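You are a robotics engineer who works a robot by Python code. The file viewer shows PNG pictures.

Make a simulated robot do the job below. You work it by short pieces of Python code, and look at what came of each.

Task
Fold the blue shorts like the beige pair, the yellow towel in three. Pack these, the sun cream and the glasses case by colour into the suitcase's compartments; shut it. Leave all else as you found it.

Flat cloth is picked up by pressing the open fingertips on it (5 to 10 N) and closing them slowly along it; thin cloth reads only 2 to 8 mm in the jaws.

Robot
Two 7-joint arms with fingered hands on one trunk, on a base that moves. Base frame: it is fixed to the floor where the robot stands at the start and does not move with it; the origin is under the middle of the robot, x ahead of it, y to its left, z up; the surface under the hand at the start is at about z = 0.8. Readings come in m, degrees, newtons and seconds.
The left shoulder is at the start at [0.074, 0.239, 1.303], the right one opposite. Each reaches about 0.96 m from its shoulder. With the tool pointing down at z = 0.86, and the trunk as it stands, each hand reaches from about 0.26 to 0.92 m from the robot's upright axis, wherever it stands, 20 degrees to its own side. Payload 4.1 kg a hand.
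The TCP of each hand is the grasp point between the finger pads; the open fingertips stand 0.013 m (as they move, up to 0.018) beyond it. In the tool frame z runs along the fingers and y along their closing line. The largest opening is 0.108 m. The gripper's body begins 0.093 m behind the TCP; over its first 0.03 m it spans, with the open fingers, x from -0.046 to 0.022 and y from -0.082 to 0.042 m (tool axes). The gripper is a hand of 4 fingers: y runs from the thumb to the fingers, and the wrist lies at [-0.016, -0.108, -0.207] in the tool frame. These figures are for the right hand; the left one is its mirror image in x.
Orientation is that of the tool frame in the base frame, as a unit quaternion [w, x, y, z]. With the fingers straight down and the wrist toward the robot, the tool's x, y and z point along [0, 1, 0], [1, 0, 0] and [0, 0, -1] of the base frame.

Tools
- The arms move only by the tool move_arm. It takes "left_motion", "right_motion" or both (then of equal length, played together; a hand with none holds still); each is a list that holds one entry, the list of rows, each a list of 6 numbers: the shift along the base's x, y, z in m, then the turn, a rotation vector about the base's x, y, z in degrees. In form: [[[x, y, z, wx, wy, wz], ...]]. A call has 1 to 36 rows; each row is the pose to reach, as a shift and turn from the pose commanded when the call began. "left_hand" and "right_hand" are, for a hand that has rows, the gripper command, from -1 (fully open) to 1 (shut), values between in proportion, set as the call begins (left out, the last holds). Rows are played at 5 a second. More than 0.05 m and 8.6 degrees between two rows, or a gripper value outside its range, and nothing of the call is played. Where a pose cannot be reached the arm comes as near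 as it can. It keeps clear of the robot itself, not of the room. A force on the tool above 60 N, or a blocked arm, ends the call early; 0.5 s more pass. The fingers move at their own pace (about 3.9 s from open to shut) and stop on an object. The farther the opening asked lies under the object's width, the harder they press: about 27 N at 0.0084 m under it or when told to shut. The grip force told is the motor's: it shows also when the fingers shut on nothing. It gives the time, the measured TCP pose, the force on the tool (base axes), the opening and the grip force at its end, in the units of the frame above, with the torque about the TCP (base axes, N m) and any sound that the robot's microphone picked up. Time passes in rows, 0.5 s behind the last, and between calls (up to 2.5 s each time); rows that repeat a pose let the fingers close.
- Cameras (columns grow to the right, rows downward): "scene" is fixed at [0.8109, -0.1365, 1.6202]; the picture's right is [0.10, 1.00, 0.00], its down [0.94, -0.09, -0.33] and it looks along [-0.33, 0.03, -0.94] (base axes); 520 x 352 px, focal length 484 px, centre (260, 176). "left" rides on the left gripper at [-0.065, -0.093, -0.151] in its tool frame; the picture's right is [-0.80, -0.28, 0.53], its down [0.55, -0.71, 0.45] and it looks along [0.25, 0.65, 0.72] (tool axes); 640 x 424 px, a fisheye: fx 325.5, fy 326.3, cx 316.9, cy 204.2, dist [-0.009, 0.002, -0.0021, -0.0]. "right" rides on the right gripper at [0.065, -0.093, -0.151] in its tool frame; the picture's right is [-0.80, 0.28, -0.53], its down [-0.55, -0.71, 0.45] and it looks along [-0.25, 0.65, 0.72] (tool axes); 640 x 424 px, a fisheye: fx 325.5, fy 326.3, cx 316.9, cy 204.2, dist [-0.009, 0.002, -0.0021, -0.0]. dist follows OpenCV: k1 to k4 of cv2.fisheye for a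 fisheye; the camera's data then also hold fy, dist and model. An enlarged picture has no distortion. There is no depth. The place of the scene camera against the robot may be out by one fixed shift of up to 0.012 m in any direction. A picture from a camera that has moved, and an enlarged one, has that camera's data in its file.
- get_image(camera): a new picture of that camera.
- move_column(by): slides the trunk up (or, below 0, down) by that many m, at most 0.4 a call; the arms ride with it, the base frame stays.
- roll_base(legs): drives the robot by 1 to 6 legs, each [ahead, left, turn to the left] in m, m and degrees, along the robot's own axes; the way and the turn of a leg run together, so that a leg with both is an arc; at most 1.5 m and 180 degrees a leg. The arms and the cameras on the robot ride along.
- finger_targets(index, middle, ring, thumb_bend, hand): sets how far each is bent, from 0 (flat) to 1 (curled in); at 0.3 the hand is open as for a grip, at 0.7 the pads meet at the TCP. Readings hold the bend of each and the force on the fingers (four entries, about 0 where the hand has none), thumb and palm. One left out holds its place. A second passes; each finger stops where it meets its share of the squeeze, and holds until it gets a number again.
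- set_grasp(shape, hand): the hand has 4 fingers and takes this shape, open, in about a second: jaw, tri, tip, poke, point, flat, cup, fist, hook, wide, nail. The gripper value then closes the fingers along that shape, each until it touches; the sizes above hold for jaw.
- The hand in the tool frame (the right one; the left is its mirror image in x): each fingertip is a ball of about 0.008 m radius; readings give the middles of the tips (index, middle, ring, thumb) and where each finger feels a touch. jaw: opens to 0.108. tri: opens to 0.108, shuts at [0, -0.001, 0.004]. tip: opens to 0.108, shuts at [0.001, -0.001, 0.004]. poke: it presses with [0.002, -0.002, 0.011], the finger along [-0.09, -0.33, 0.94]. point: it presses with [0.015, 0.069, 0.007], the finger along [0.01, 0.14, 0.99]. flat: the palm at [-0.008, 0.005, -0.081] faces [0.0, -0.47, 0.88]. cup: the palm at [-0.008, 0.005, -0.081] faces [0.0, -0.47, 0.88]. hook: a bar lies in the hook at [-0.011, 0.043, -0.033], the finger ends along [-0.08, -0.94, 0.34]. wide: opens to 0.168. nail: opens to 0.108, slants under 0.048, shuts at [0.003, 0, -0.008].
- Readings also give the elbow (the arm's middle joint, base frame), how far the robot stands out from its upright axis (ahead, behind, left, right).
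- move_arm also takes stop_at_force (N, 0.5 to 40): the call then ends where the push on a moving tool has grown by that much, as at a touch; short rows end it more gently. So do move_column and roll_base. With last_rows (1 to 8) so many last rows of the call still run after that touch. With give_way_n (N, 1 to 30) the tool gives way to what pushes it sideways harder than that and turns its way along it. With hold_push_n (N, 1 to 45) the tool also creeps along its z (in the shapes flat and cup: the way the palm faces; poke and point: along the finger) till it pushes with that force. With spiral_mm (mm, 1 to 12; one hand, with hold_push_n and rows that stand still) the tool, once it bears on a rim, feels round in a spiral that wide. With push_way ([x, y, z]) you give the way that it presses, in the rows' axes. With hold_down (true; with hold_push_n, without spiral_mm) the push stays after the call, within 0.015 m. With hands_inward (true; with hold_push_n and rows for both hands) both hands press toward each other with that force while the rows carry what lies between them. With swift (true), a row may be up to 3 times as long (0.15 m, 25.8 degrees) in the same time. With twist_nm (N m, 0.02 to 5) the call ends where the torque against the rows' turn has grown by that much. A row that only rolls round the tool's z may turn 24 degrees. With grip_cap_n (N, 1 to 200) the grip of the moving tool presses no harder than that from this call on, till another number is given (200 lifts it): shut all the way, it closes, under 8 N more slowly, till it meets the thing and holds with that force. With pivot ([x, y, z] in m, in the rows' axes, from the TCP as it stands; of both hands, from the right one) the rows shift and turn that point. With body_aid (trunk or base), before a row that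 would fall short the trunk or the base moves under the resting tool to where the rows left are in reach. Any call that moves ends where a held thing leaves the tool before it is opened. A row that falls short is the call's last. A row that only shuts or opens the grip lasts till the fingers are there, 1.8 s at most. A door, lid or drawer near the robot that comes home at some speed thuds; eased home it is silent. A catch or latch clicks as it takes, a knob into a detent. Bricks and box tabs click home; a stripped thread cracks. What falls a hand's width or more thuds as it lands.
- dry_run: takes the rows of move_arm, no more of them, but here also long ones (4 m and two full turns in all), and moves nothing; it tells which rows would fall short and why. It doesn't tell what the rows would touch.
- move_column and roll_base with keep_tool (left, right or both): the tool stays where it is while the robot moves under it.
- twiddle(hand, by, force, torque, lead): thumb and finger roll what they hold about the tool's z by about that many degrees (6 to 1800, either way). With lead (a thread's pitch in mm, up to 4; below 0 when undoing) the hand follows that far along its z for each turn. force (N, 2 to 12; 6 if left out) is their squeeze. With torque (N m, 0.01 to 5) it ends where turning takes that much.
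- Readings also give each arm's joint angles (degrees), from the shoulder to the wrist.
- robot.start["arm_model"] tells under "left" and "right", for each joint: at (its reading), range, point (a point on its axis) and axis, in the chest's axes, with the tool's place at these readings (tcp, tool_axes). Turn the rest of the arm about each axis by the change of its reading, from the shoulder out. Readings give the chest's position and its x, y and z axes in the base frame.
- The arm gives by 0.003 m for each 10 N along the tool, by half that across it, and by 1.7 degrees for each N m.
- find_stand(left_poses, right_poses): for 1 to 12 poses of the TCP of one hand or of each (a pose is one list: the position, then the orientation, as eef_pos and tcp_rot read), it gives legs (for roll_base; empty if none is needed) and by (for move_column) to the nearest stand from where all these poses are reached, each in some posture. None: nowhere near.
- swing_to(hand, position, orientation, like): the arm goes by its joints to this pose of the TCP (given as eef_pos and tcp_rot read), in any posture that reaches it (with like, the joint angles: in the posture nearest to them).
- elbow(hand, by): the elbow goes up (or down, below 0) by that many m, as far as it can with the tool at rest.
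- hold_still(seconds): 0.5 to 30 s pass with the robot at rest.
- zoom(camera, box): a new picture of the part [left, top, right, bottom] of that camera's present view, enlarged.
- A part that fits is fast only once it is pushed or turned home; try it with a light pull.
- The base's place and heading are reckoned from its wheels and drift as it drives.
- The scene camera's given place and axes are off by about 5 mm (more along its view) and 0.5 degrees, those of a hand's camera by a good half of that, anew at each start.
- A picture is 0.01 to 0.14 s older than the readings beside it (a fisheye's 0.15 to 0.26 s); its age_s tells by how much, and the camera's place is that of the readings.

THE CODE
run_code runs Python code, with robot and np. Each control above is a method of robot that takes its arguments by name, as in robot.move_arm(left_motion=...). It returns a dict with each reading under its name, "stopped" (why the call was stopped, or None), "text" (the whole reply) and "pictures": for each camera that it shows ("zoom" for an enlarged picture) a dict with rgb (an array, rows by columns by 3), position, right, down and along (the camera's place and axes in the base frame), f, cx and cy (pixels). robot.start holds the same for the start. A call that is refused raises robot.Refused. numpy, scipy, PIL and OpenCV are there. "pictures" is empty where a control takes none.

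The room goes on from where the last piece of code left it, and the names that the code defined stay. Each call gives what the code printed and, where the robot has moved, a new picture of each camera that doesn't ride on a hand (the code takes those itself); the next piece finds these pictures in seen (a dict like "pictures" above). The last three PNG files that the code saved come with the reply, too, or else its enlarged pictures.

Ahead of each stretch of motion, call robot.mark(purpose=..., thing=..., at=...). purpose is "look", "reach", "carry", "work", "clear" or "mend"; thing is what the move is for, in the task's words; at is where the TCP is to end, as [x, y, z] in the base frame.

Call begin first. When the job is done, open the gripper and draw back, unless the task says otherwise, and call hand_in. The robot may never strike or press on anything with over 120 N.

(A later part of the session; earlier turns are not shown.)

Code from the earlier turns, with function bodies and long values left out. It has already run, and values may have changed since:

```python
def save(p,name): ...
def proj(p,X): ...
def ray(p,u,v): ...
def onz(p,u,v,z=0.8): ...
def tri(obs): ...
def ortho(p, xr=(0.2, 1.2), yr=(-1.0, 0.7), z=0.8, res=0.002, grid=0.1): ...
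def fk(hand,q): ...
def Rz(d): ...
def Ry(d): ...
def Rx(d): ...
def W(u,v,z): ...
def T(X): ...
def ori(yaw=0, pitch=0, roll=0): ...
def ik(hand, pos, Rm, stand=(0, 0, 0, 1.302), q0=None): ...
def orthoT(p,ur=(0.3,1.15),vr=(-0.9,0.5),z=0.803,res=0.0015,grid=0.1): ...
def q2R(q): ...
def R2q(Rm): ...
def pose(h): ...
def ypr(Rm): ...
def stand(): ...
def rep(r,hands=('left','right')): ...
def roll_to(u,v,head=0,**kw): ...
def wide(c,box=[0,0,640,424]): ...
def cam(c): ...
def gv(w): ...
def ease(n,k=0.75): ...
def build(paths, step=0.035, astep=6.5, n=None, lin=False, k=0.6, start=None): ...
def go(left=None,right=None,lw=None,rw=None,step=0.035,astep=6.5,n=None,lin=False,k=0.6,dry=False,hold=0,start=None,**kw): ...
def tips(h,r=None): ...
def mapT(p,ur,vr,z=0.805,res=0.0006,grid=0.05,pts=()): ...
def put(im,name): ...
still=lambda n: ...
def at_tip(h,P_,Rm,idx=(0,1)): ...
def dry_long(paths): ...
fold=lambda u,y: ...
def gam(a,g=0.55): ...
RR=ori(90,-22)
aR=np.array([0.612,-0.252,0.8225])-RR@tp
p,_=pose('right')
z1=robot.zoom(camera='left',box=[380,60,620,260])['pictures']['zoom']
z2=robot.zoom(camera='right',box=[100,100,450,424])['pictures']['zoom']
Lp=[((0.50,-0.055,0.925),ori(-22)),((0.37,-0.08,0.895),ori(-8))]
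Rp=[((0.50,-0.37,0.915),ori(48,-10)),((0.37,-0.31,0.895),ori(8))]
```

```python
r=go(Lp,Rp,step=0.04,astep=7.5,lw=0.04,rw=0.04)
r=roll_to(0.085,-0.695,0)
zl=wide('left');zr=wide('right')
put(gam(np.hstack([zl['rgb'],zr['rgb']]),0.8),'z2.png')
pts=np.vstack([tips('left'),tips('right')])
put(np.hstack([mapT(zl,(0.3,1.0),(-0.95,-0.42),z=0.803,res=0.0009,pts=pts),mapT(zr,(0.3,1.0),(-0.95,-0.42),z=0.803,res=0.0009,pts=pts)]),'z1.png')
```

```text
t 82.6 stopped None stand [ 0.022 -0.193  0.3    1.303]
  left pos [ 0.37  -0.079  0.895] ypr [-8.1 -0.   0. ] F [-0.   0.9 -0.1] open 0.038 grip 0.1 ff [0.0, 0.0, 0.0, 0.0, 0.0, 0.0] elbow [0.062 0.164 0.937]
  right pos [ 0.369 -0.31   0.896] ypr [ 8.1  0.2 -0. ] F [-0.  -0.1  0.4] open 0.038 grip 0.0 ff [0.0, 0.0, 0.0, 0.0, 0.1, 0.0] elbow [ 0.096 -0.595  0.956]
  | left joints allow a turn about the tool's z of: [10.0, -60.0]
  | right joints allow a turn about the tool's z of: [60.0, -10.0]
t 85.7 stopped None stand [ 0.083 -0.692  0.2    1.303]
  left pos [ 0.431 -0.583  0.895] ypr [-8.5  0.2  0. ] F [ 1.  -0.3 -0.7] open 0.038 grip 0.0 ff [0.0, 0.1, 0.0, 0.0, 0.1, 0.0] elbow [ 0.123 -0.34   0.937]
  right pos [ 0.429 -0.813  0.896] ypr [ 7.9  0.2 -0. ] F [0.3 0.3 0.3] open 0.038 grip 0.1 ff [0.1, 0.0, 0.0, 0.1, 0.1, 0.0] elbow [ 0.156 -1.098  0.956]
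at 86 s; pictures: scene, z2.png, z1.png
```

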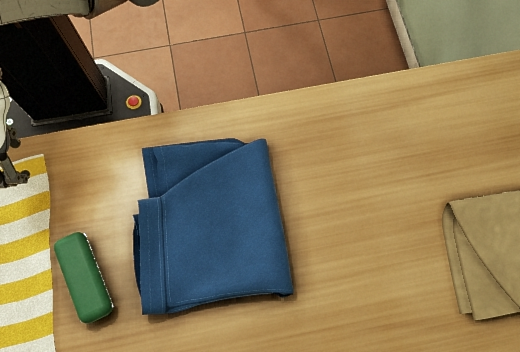

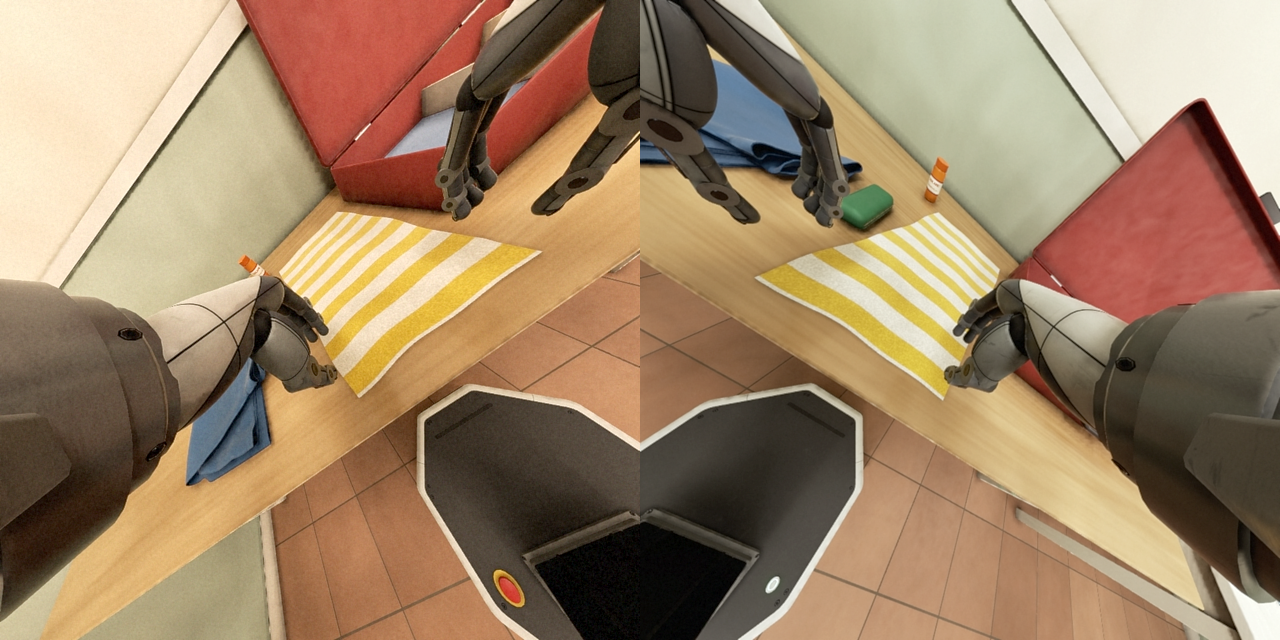

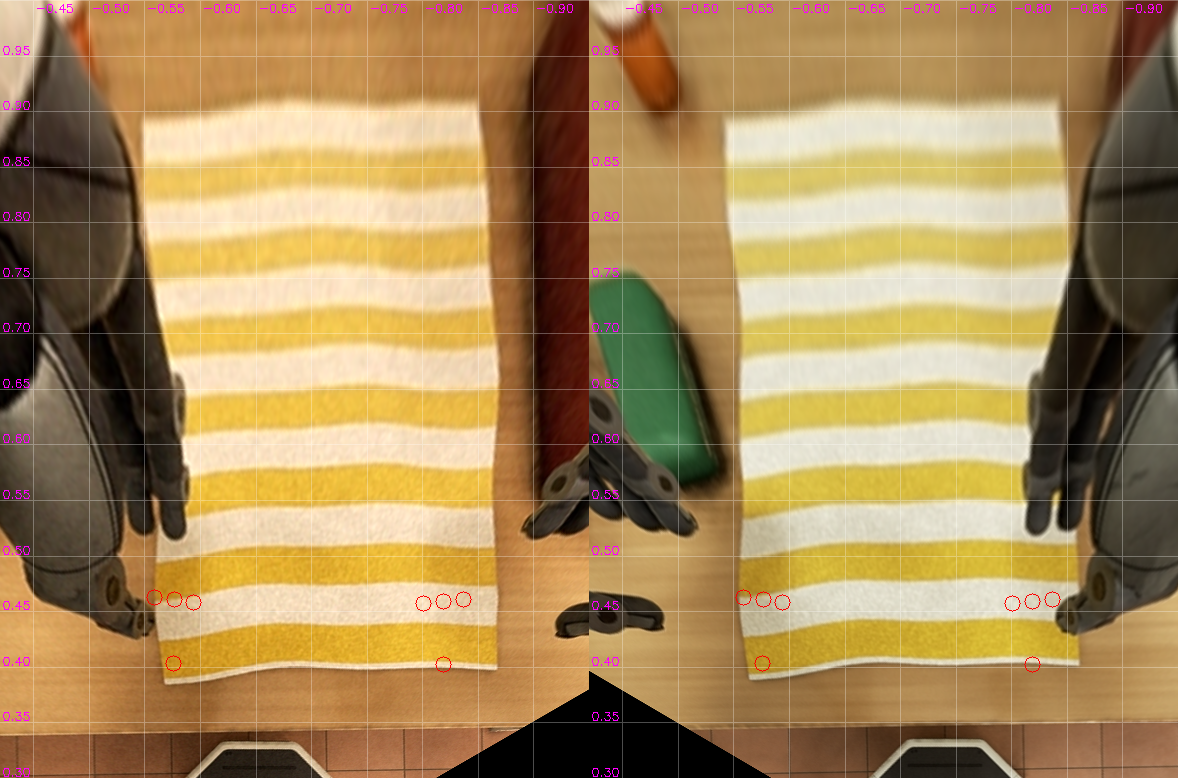

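```python
robot.mark(purpose='reach',thing='yellow towel',at=W(0.431,-0.822,0.815).tolist())
r=go([((0.422,-0.599,0.85),ori(-7)),((0.421,-0.60,0.819),ori(-7))],[((0.431,-0.821,0.85),ori(7)),((0.431,-0.822,0.819),ori(7))],step=0.02)
def press(hands,f=7,n=5):
    r=rep(robot.move_arm(**{h+'_motion':still(n) for h in hands},hold_push_n=f),hands)
    low=[h for h in hands if T(r[h+'_wrist_force'])[2]<0.6*f]
    if low: r=rep(robot.move_arm(**{h+'_motion':still(3) for h in low},hold_push_n=f),hands)
    return r
def closeups(name,bl=[250,150,470,370],br=[170,150,390,370],g=0.75):
    z1=robot.zoom(camera='left',box=bl)['pictures']['zoom'];z2=robot.zoom(camera='right',box=br)['pictures']['zoom']
    put(gam(np.hstack([z1['rgb'],z2['rgb']]),g),name)
r=press(['left','right'])
print(tips('left'),tips('right'))
closeups('z1.png')
```

```text
t 87.1 stopped None stand [ 0.083 -0.692  0.2    1.303]
  left pos [ 0.421 -0.601  0.819] ypr [-7.2 -0.1  0.1] F [ 1.4 -0.5 -0.4] open 0.038 grip 0.1 ff [0.0, 0.0, 0.0, 0.0, 0.0, 0.0] elbow [ 0.088 -0.338  0.942]
  right pos [ 0.431 -0.823  0.819] ypr [ 7.2 -0.   0. ] F [ 0.8 -0.3  0.9] open 0.038 grip 0.1 ff [0.1, 0.0, 0.1, 0.0, 0.0, 0.1] elbow [ 0.123 -1.115  0.966]
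  | left joints allow a turn about the tool's z of: [330.0, -50.0]
  | right joints allow a turn about the tool's z of: [50.0, -320.0]
t 88.6 stopped None stand [ 0.083 -0.692  0.2    1.303]
  left pos [ 0.421 -0.601  0.814] ypr [-7.   0.2  0. ] F [ 0.2 -0.2  7.8] open 0.0394 grip 0.0 ff [0.0, 0.1, 0.1, 0.0, 0.0, 0.1] elbow [ 0.086 -0.338  0.942]
  right pos [ 0.431 -0.824  0.813] ypr [ 7.2  0.3 -0. ] F [1.  0.2 5. ] open 0.0385 grip 0.0 ff [0.1, 0.1, 0.0, 0.0, 0.1, 0.1] elbow [ 0.12  -1.114  0.966]
  | left joints allow a turn about the tool's z of: [330.0, -50.0]
  | right joints allow a turn about the tool's z of: [50.0, -320.0]
[[ 0.447 -0.613  0.81 ]
 [ 0.45  -0.594  0.81 ]
 [ 0.452 -0.577  0.814]
 [ 0.393 -0.596  0.811]] [[ 0.457 -0.811  0.809]
 [ 0.46  -0.83   0.81 ]
 [ 0.462 -0.848  0.814]
 [ 0.404 -0.829  0.81 ]]
at 89 s; pictures: scene, z1.png
```

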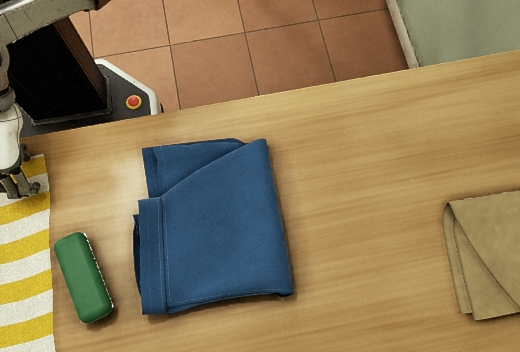

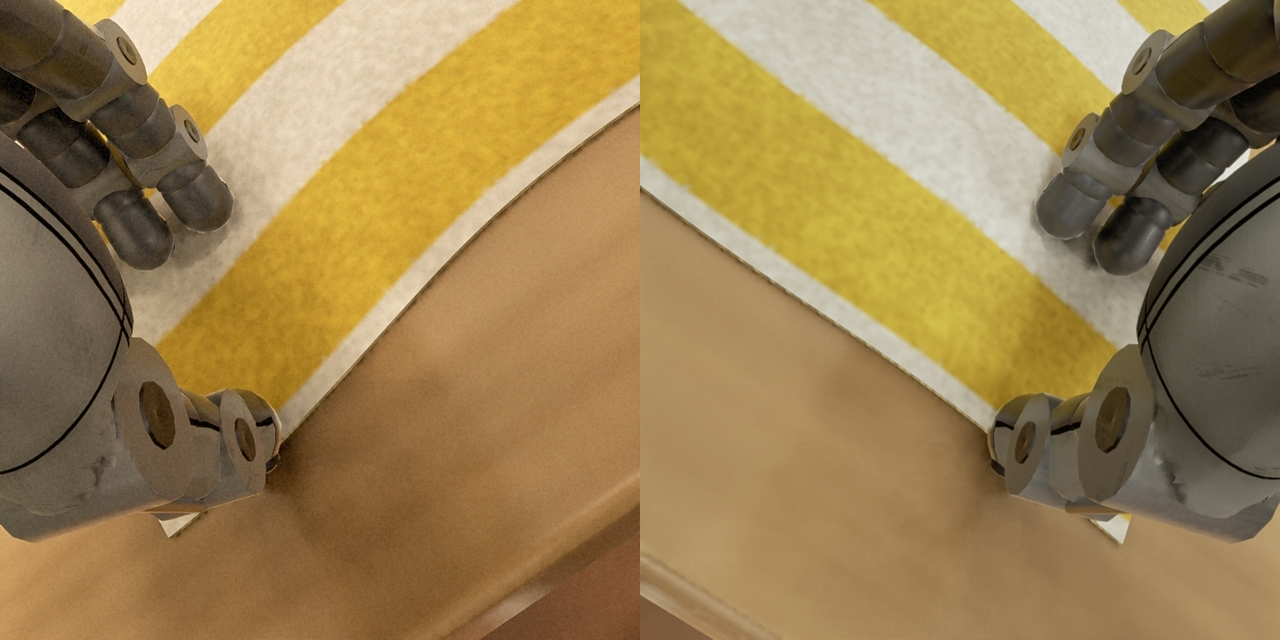

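```python
robot.mark(purpose='work',thing='yellow towel',at=W(0.431,-0.823,0.814).tolist())
r=rep(robot.move_arm(left_motion=still(7),right_motion=still(7),left_hand=1,right_hand=1,hold_push_n=7))
closeups('z2.png')
zl=wide('left');zr=wide('right')
put(np.hstack([mapT(zl,(0.3,1.0),(-0.95,-0.42),z=0.802,res=0.0009),mapT(zr,(0.3,1.0),(-0.95,-0.42),z=0.802,res=0.0009)]),'z1.png')
```

```text
t 92.7 stopped None stand [ 0.083 -0.692  0.2    1.303]
  left pos [ 0.421 -0.601  0.813] ypr [-7.2  0.1 -0.1] F [-0.8 -0.   9.3] open 0.0 grip 26.7 ff [0.0, 0.0, 0.0, 0.0, 0.1, 0.0] elbow [ 0.086 -0.338  0.942]
  right pos [ 0.431 -0.823  0.814] ypr [7.2 0.2 0.1] F [0.4 1.1 7. ] open 0.0 grip 27.2 ff [0.1, 0.0, 0.0, 0.1, 0.0, 0.1] elbow [ 0.121 -1.114  0.966]
  | left joints allow a turn about the tool's z of: [330.0, -50.0]
  | right joints allow a turn about the tool's z of: [50.0, -320.0]
at 93 s; pictures: scene, z2.png, z1.png
```

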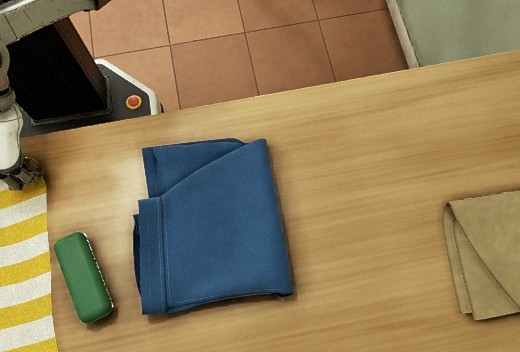

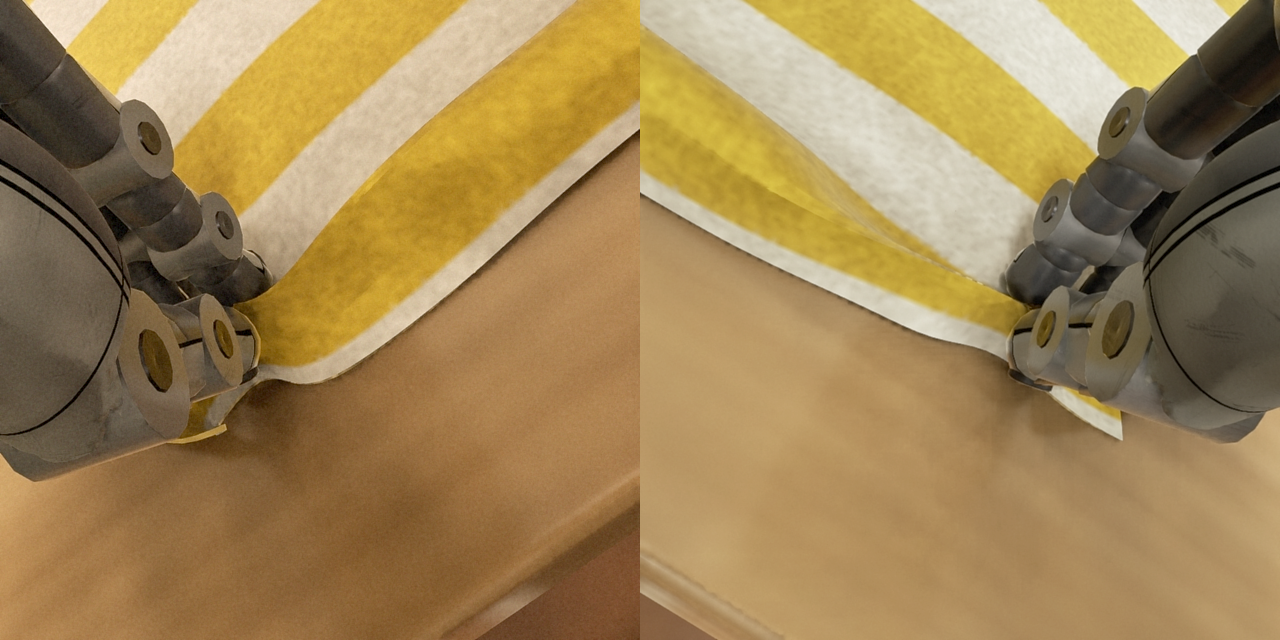

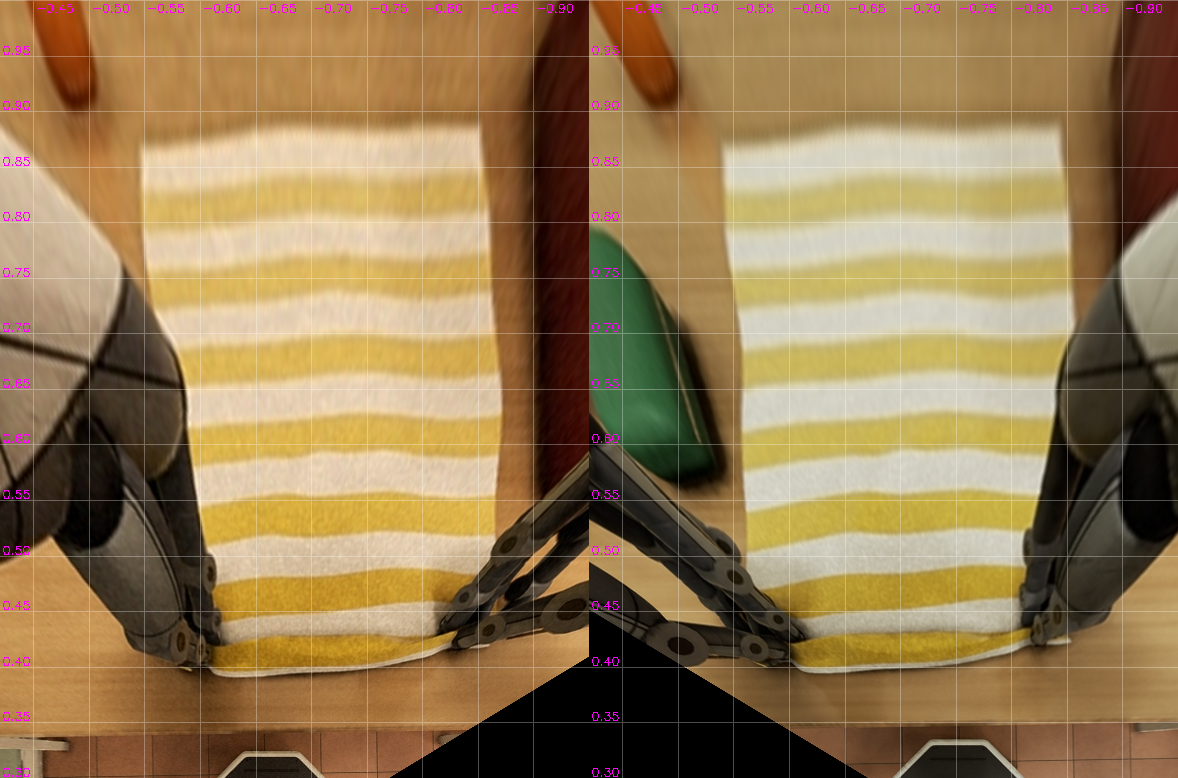

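```python
robot.mark(purpose='work',thing='yellow towel',at=W(0.627,-0.821,0.824).tolist())
arc=[(0.453,0.865),(0.545,0.911),(0.606,0.868),(0.627,0.824)]
Lp=[((u-0.01,-0.60,z),ori(-7)) for u,z in arc]; Rp=[((u,-0.822,z),ori(7)) for u,z in arc]
m=go(Lp,Rp,step=0.02,dry=True)
r=go(Lp,Rp,step=0.02)
closeups('z2.png')
zl=wide('left');zr=wide('right')
put(np.hstack([mapT(zl,(0.3,1.0),(-0.95,-0.42),z=0.804,res=0.0009),mapT(zr,(0.3,1.0),(-0.95,-0.42),z=0.804,res=0.0009)]),'z1.png')
```

```text
16 rows; every row is in reach
left fingertips at the last pose, as now bent (base frame): [[0.676, -0.544, 0.817], [0.677, -0.525, 0.82], [0.675, -0.507, 0.821], [0.664, -0.536, 0.819]]
right fingertips at the last pose, as now bent (base frame): [[0.71, -0.747, 0.817], [0.714, -0.764, 0.817], [0.712, -0.784, 0.822], [0.698, -0.757, 0.818]]
t 96.4 stopped None stand [ 0.083 -0.692  0.2    1.302]
  left pos [ 0.617 -0.6    0.821] ypr [-6.7 -0.2 -0. ] F [ 0.2 -0.1  0.3] open 0.0 grip 27.2 ff [0.1, 0.0, 0.1, 0.0, 0.0, 0.0] elbow [ 0.249 -0.377  0.939]
  right pos [ 0.627 -0.823  0.822] ypr [ 6.6 -0.1 -0.2] F [-0.3  0.   0.5] open 0.0 grip 26.9 ff [0.1, 0.0, 0.0, 0.0, 0.0, 0.0] elbow [ 0.275 -1.075  0.967]
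  | left joints allow a turn about the tool's z of: [260.0, -50.0]
  | right joints allow a turn about the tool's z of: [60.0, -260.0]
at 96 s; pictures: scene, z2.png, z1.png
```

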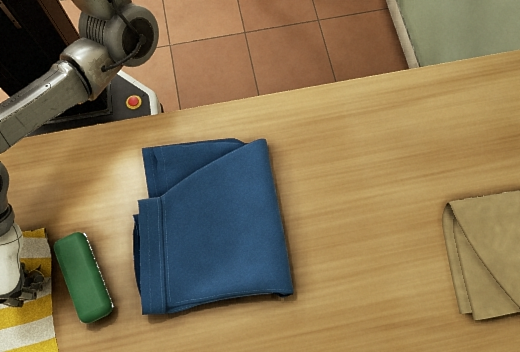

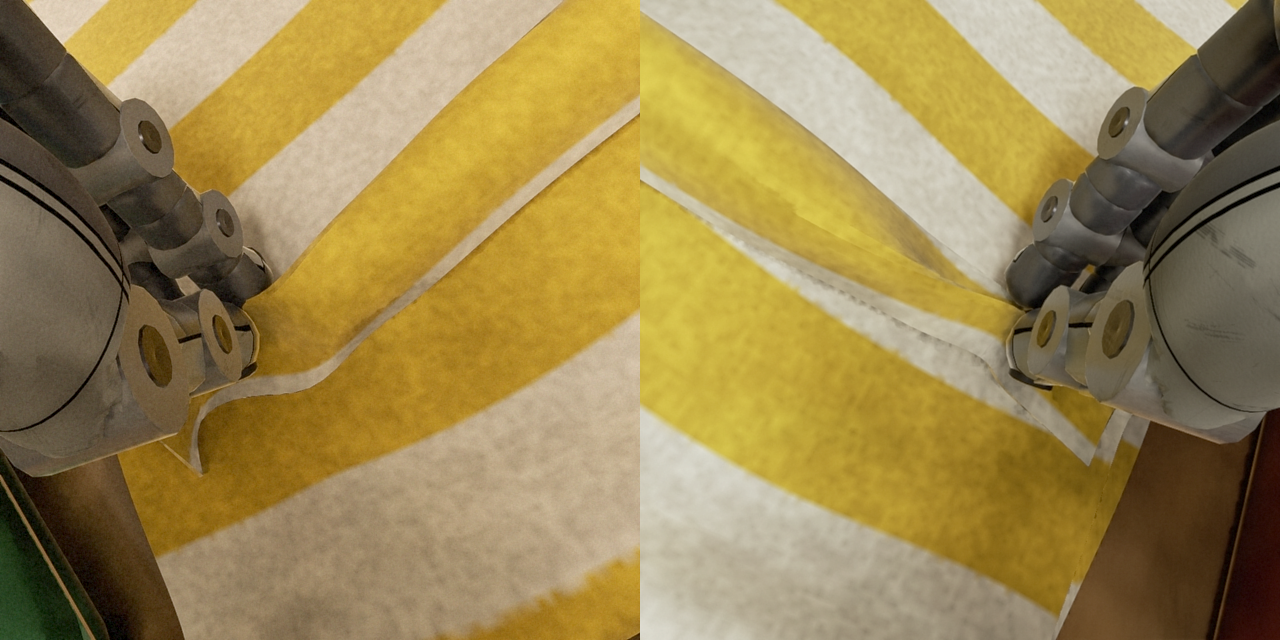

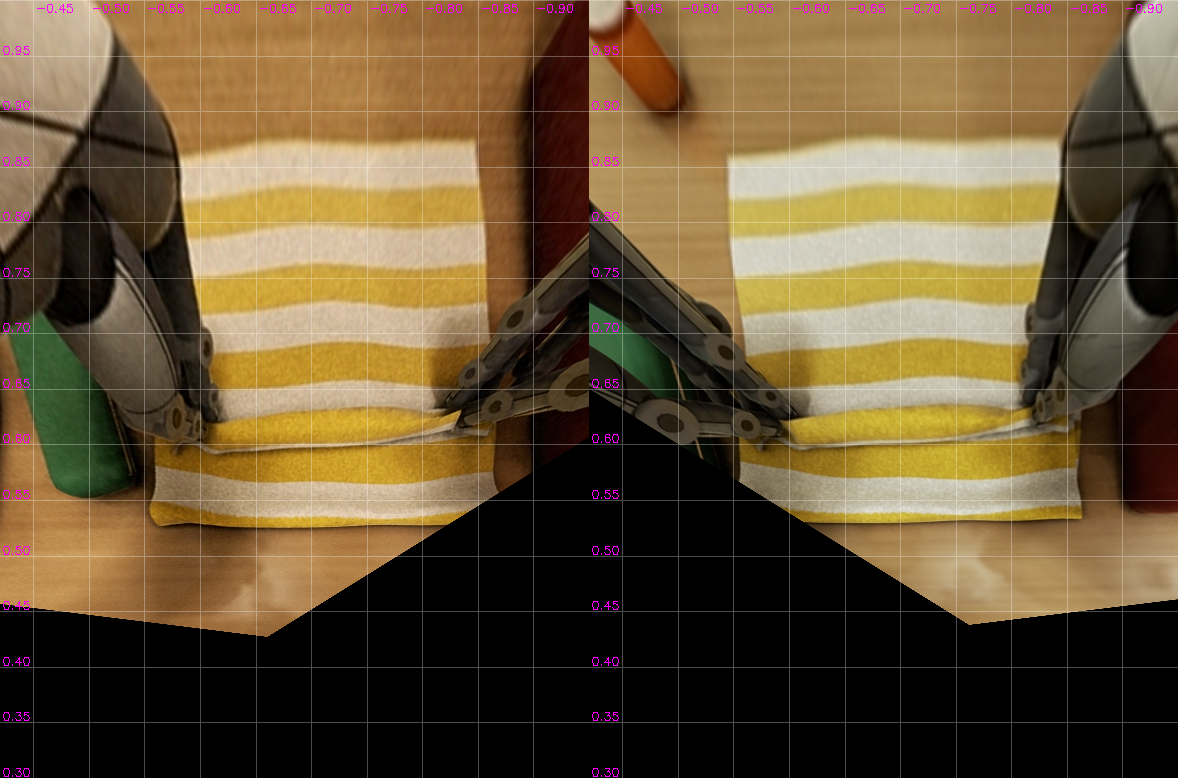

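```python
robot.mark(purpose='work',thing='yellow towel',at=W(0.74,-0.822,0.819).tolist())
m=build({'left':[((0.617,-0.60,0.8185),None)],'right':[((0.627,-0.822,0.8185),None)]},n=2)
m2=build({'left':[((0.727,-0.597,0.8185),None)],'right':[((0.737,-0.82,0.8185),None)]},n=9,k=0.4,start={'left':(np.array([0.617,-0.60,0.8185]),pose('left')[1]),'right':(np.array([0.627,-0.822,0.8185]),pose('right')[1])})
for k_ in m:
    a=np.array(m[k_][0]); m[k_][0]=[[0]*6]*2+a.tolist()+[a[-1].tolist()]*2+(np.array(m2[k_][0])+a[-1]).tolist()
r=rep(robot.move_arm(**m,left_hand=gv(0.04),right_hand=gv(0.04)))
zl=wide('left');zr=wide('right')
put(np.hstack([mapT(zl,(0.45,1.0),(-0.95,-0.42),z=0.803,res=0.0009),mapT(zr,(0.45,1.0),(-0.95,-0.42),z=0.803,res=0.0009)]),'z1.png')
put(gam(np.hstack([zl['rgb'],zr['rgb']]),0.8),'z2.png')
```

```text
t 100.8 stopped None stand [ 0.083 -0.692  0.2    1.303]
  left pos [ 0.727 -0.596  0.818] ypr [-6.7 -0.2 -0. ] F [ 0.4  0.7 -0.2] open 0.0407 grip 0.1 ff [0.1, 0.0, 0.1, 0.0, 0.0, 0.1] elbow [ 0.335 -0.393  0.969]
  right pos [ 0.737 -0.819  0.818] ypr [ 6.6 -0.2 -0.3] F [-1.1 -1.   0.1] open 0.041 grip 0.0 ff [0.0, 0.0, 0.0, 0.1, 0.0, 0.1] elbow [ 0.354 -1.043  0.994]
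  | left joints allow a turn about the tool's z of: [140.0, -50.0]
  | right joints allow a turn about the tool's z of: [60.0, -140.0]
at 101 s; pictures: scene, z1.png, z2.png
```

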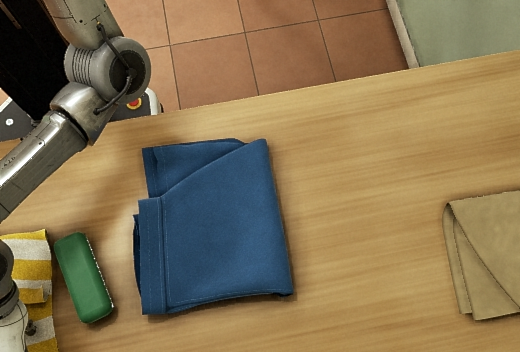

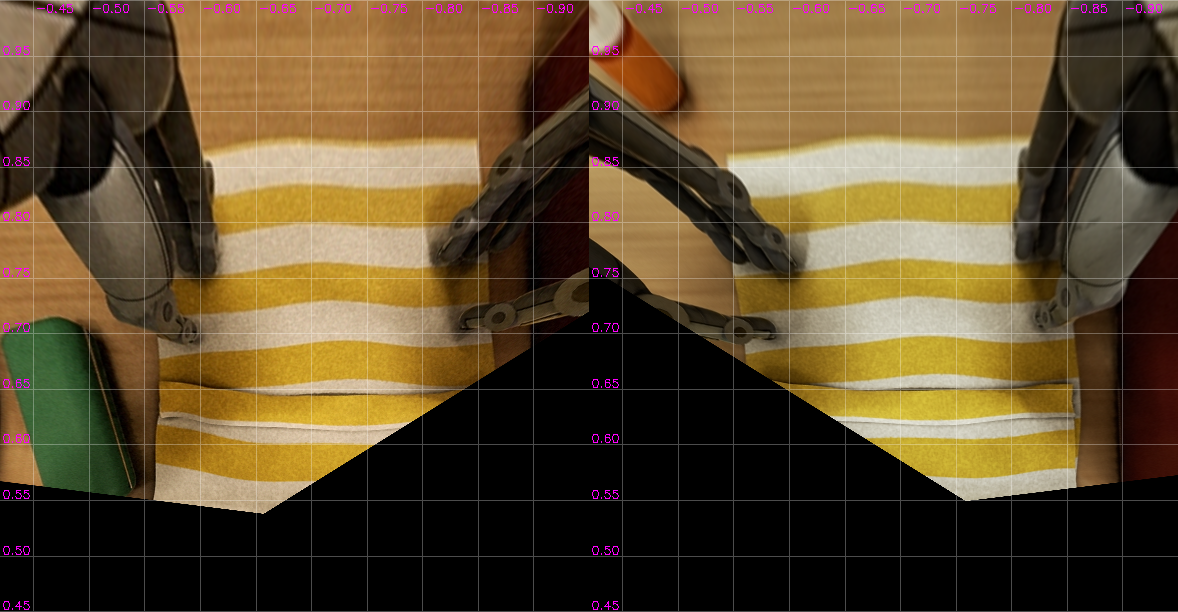

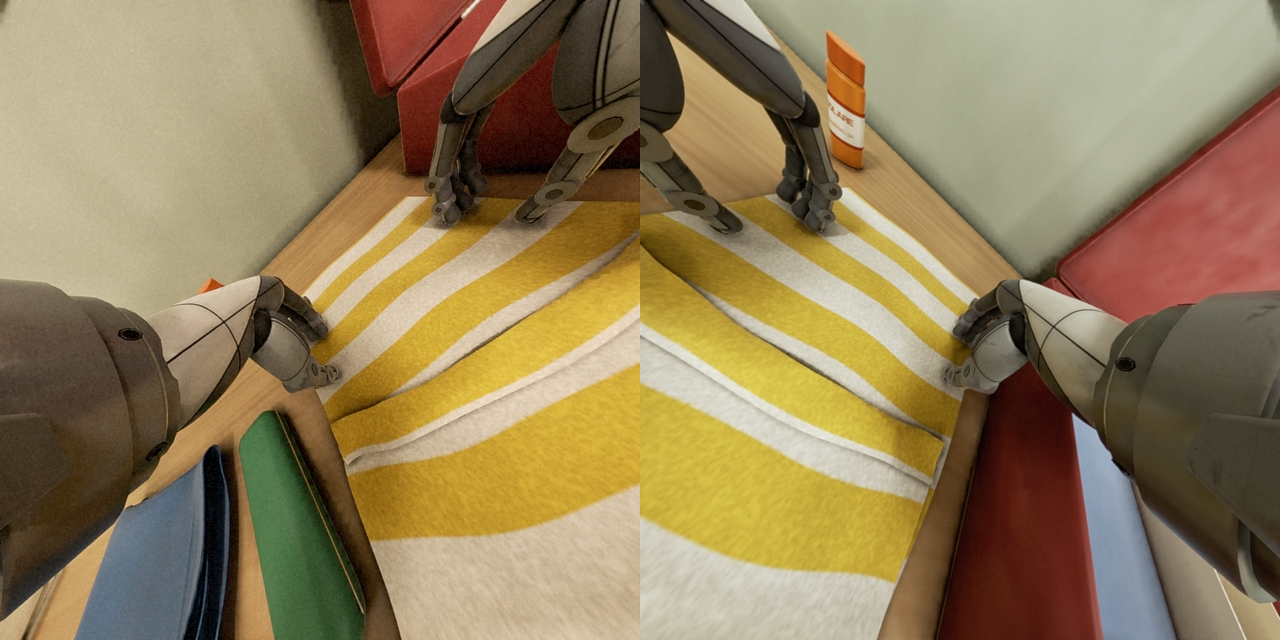

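```python
RL=ori(-20,-15);RR=ori(20,-15)
aL=at_tip('left',(0.598,-0.628,0.812),RL); aR=at_tip('right',(0.602,-0.79,0.812),RR)
Lp=[((0.70,-0.60,0.845),ori(-10,-4)),(aL+[0.012,0,0.025],RL),(aL,RL)]
Rp=[((0.71,-0.816,0.845),ori(10,-4)),(aR+[0.012,0,0.025],RR),(aR,RR)]
m=go(Lp,Rp,step=0.03,dry=True)
robot.mark(purpose='mend',thing='yellow towel',at=W(*(aR+[0.1,0,0])).tolist())
r=go(Lp,Rp,step=0.03)
print(tips('left'),tips('right'))
closeups('z1.png')
dzl=0.812-tips('left')[:2,2].mean(); dzr=0.812-tips('right')[:2,2].mean()
pl,_=pose('left');pr,_=pose('right')
r=go([(pl+[0.055,0,dzl],RL)],[(pr+[0.055,0,dzr],RR)],step=0.011,k=0.3)
print(tips('left'),tips('right'))
closeups('z2.png',[250,130,550,424],[90,130,390,424])
```

```text
7 rows; every row is in reach
left fingertips at the last pose, as now bent (base frame): [[0.655, -0.575, 0.812], [0.66, -0.557, 0.812], [0.665, -0.54, 0.816], [0.606, -0.552, 0.827]]
right fingertips at the last pose, as now bent (base frame): [[0.673, -0.719, 0.812], [0.681, -0.736, 0.812], [0.69, -0.751, 0.816], [0.629, -0.752, 0.828]]
t 102.8 stopped None stand [ 0.083 -0.692  0.2    1.302]
  left pos [ 0.573 -0.62   0.823] ypr [-20.1 -15.2   0.1] F [ 1.7 -1.  -0.2] open 0.0407 grip 0.1 ff [0.0, 0.0, 0.0, 0.0, 0.1, 0.0] elbow [ 0.283 -0.377  0.949]
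  right pos [ 0.577 -0.799  0.824] ypr [ 20.  -14.7   0.4] F [-0.1 -0.3  0.5] open 0.041 grip 0.0 ff [0.0, 0.1, 0.0, 0.1, 0.0, 0.1] elbow [ 0.307 -1.08   0.982]
  | left joints allow a turn about the tool's z of: [230.0, -40.0]
  | right joints allow a turn about the tool's z of: [40.0, -230.0]
[[ 0.595 -0.637  0.811]
 [ 0.6   -0.619  0.812]
 [ 0.608 -0.603  0.816]
 [ 0.547 -0.608  0.828]] [[ 0.599 -0.782  0.813]
 [ 0.605 -0.8    0.813]
 [ 0.612 -0.816  0.817]
 [ 0.551 -0.811  0.828]]
t 104.5 stopped None stand [ 0.083 -0.692  0.2    1.302]
  left pos [ 0.629 -0.621  0.823] ypr [-20.1 -15.2   0.1] F [ 0.8  0.2 -0.4] open 0.0407 grip 0.0 ff [0.0, 0.0, 0.1, 0.0, 0.0, 0.0] elbow [ 0.324 -0.387  0.964]
  right pos [ 0.631 -0.799  0.823] ypr [ 19.9 -15.1   0. ] F [-0.4  0.2  1.2] open 0.0409 grip 0.0 ff [0.0, 0.0, 0.0, 0.1, 0.1, 0.0] elbow [ 0.345 -1.065  0.995]
  | left joints allow a turn about the tool's z of: [210.0, -40.0]
  | right joints allow a turn about the tool's z of: [40.0, -210.0]
[[ 0.65  -0.637  0.812]
 [ 0.656 -0.62   0.812]
 [ 0.663 -0.603  0.817]
 [ 0.603 -0.609  0.828]] [[ 0.653 -0.782  0.812]
 [ 0.66  -0.799  0.812]
 [ 0.667 -0.816  0.816]
 [ 0.605 -0.81   0.827]]
at 105 s; pictures: scene, z1.png, z2.png
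```

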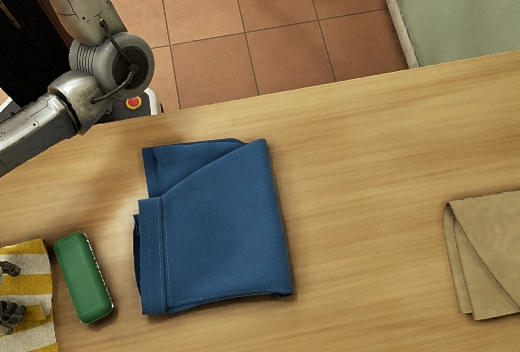

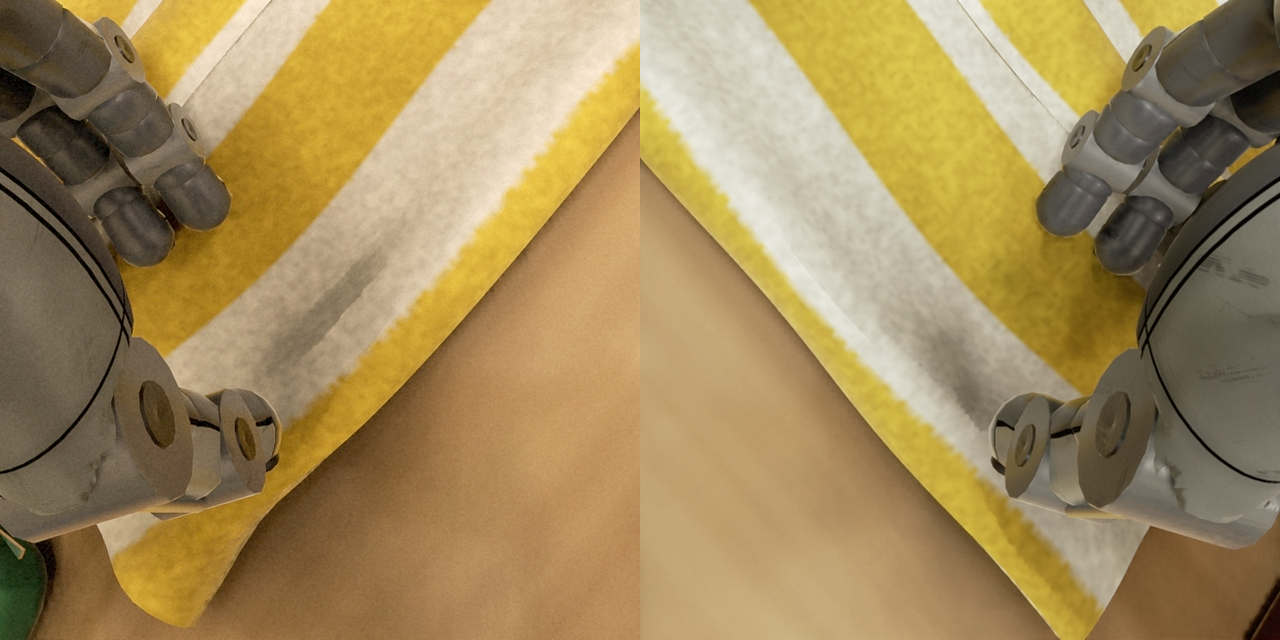

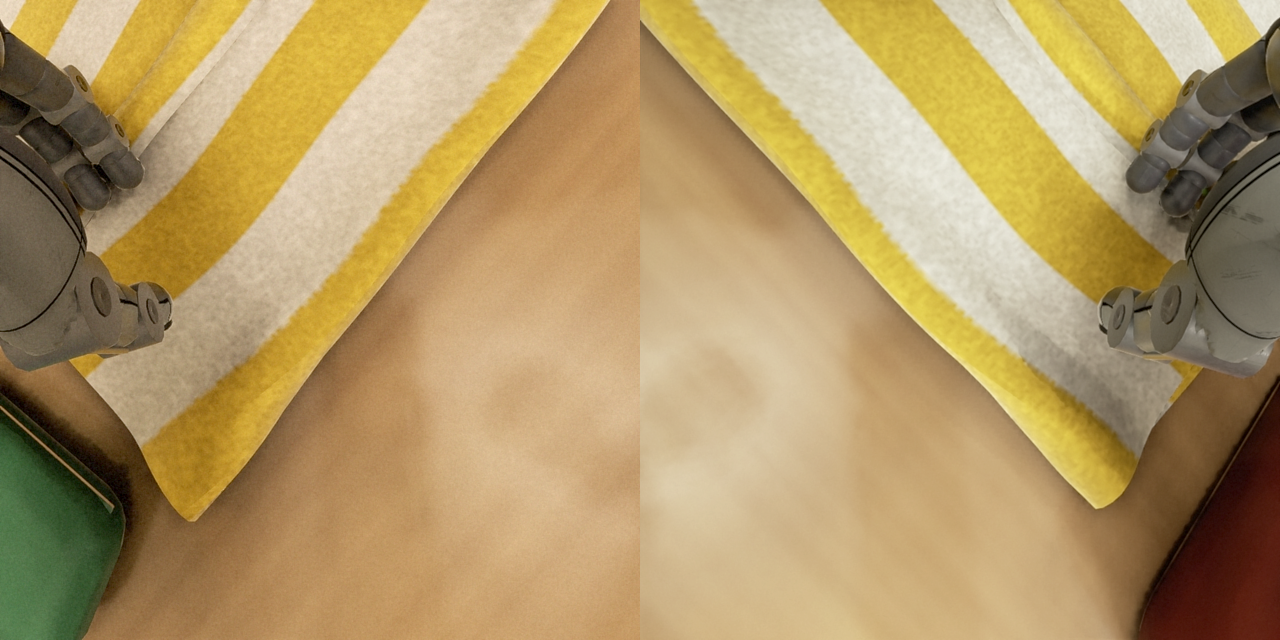

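```python
zl=wide('left');zr=wide('right')
pts=np.vstack([tips('left'),tips('right')])
put(np.hstack([mapT(zl,(0.45,1.0),(-0.95,-0.42),z=0.803,res=0.0009,pts=pts),mapT(zr,(0.45,1.0),(-0.95,-0.42),z=0.803,res=0.0009,pts=pts)]),'z1.png')
closeups('z2.png',[330,60,640,300],[0,60,310,300])
```

```text
at 105 s; pictures: z1.png, z2.png
```

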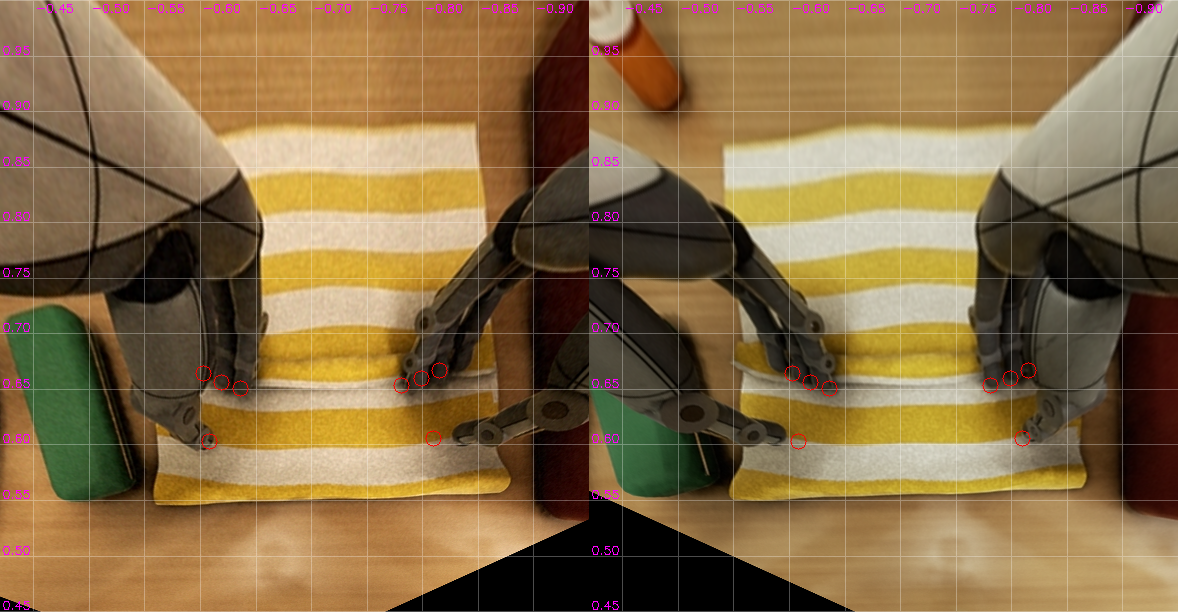

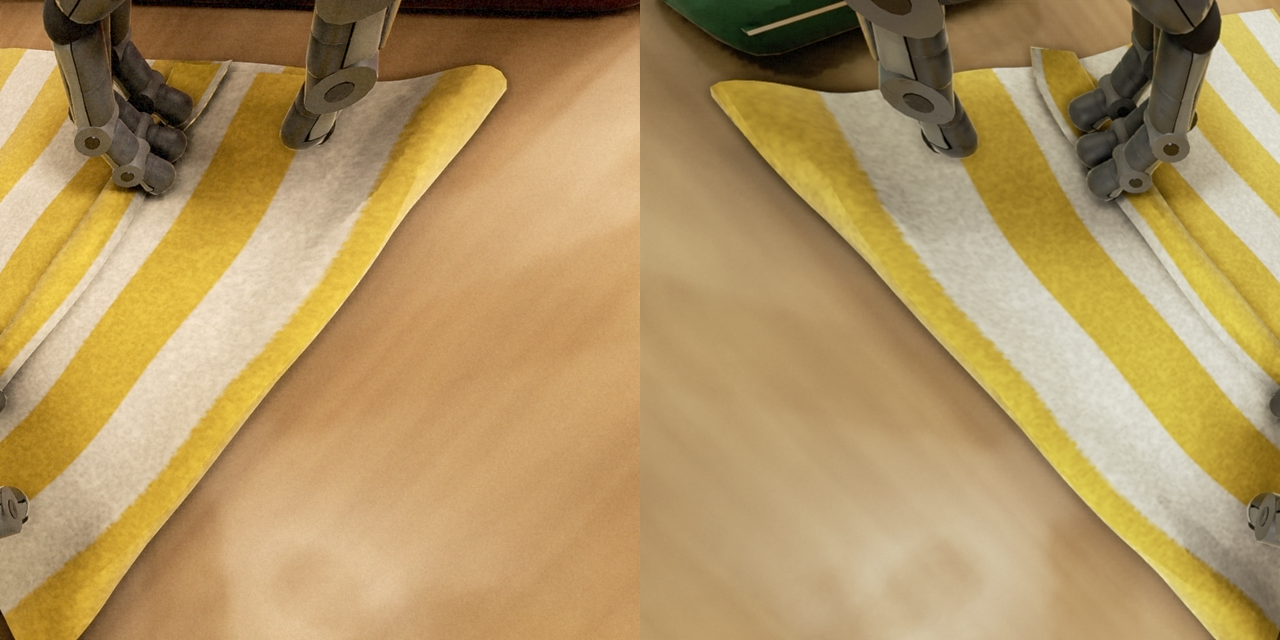

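```python
pl,_=pose('left');pr,_=pose('right')
r=go([(pl+[0.002,0,0.002],RL),(pl+[0.028,0,0.002],RL)],[(pr+[0.002,0,0.002],RR),(pr+[0.028,0,0.002],RR)],step=0.006,k=0.5,lin=True)
print(tips('left'),tips('right'))
zl=wide('left');zr=wide('right')
pts=np.vstack([tips('left'),tips('right')])
put(np.hstack([mapT(zl,(0.45,1.0),(-0.95,-0.42),z=0.803,res=0.0009,pts=pts),mapT(zr,(0.45,1.0),(-0.95,-0.42),z=0.803,res=0.0009,pts=pts)]),'z1.png')
closeups('z2.png',[330,60,640,300],[0,60,310,300])
```

```text
t 106.1 stopped None stand [ 0.083 -0.692  0.2    1.302]
  left pos [ 0.656 -0.621  0.826] ypr [-20.1 -14.9  -0.4] F [ 0.3  1.1 -0.4] open 0.0407 grip 0.0 ff [0.0, 0.0, 0.0, 0.1, 0.0, 0.0] elbow [ 0.343 -0.392  0.973]
  right pos [ 0.659 -0.799  0.825] ypr [ 19.9 -14.9  -0. ] F [0.4 0.1 1. ] open 0.041 grip 0.1 ff [0.1, 0.0, 0.1, 0.0, 0.1, 0.1] elbow [ 0.363 -1.056  1.004]
  | left joints allow a turn about the tool's z of: [140.0, -40.0]
  | right joints allow a turn about the tool's z of: [40.0, -140.0]
[[ 0.678 -0.637  0.814]
 [ 0.684 -0.62   0.815]
 [ 0.691 -0.604  0.819]
 [ 0.631 -0.609  0.83 ]] [[ 0.681 -0.782  0.814]
 [ 0.688 -0.799  0.814]
 [ 0.695 -0.816  0.818]
 [ 0.633 -0.81   0.829]]
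at 106 s; pictures: scene, z1.png, z2.png
```

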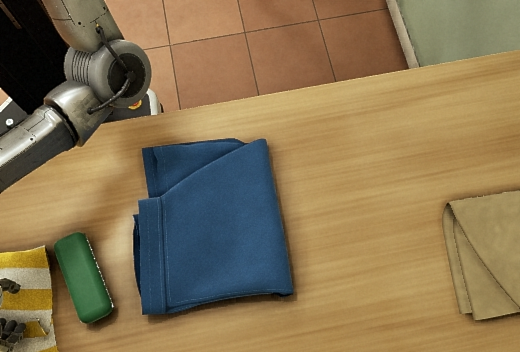

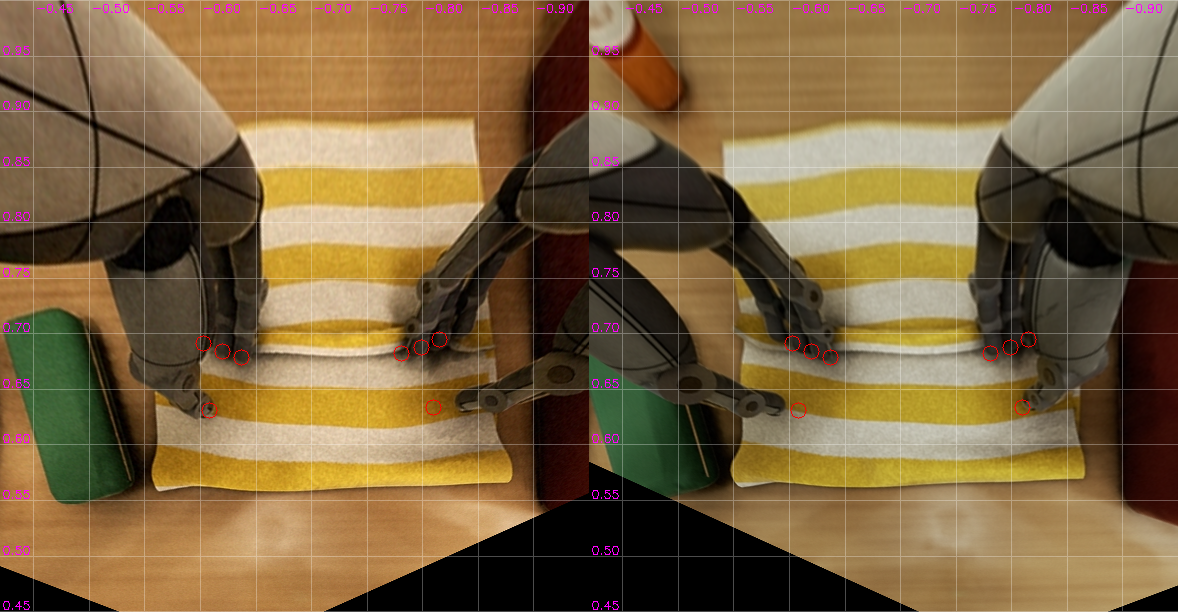

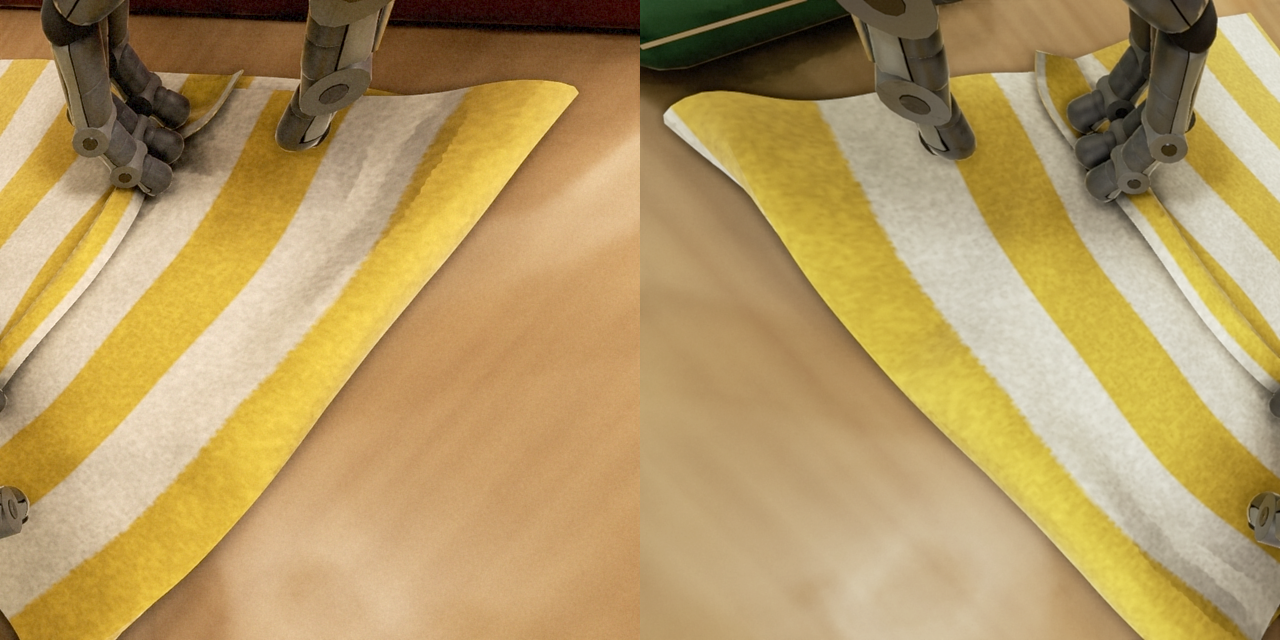

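```python
pl,_=pose('left');pr,_=pose('right')
r=go([(pl+[0.008,0,0.004],RL),(pl+[0.028,0,0.009],RL),(pl+[0.06,0,0.02],RL)],[(pr+[0.008,0,0.004],RR),(pr+[0.028,0,0.009],RR),(pr+[0.06,0,0.02],RR)],step=0.01,k=0.5)
zl=wide('left');zr=wide('right')
pts=np.vstack([tips('left'),tips('right')])
put(np.hstack([mapT(zl,(0.45,1.0),(-0.95,-0.42),z=0.803,res=0.0009,pts=pts),mapT(zr,(0.45,1.0),(-0.95,-0.42),z=0.803,res=0.0009,pts=pts)]),'z1.png')
closeups('z2.png',[300,100,640,424],[0,100,340,424])
```

```text
t 107.9 stopped None stand [ 0.083 -0.692  0.2    1.303]
  left pos [ 0.717 -0.621  0.845] ypr [-20.1 -15.    0.2] F [-0.  -0.4 -0.3] open 0.0407 grip 0.0 ff [0.1, 0.1, 0.0, 0.1, 0.0, 0.0] elbow [ 0.392 -0.405  1.003]
  right pos [ 0.72  -0.799  0.845] ypr [ 19.9 -15.1   0. ] F [-0.8 -0.4  1.2] open 0.041 grip 0.1 ff [0.0, 0.0, 0.0, 0.0, 0.0, 0.0] elbow [ 0.406 -1.037  1.03 ]
  | left joints allow a turn about the tool's z of: [100.0, -40.0]
  | right joints allow a turn about the tool's z of: [40.0, -100.0]
at 108 s; pictures: scene, z1.png, z2.png
```

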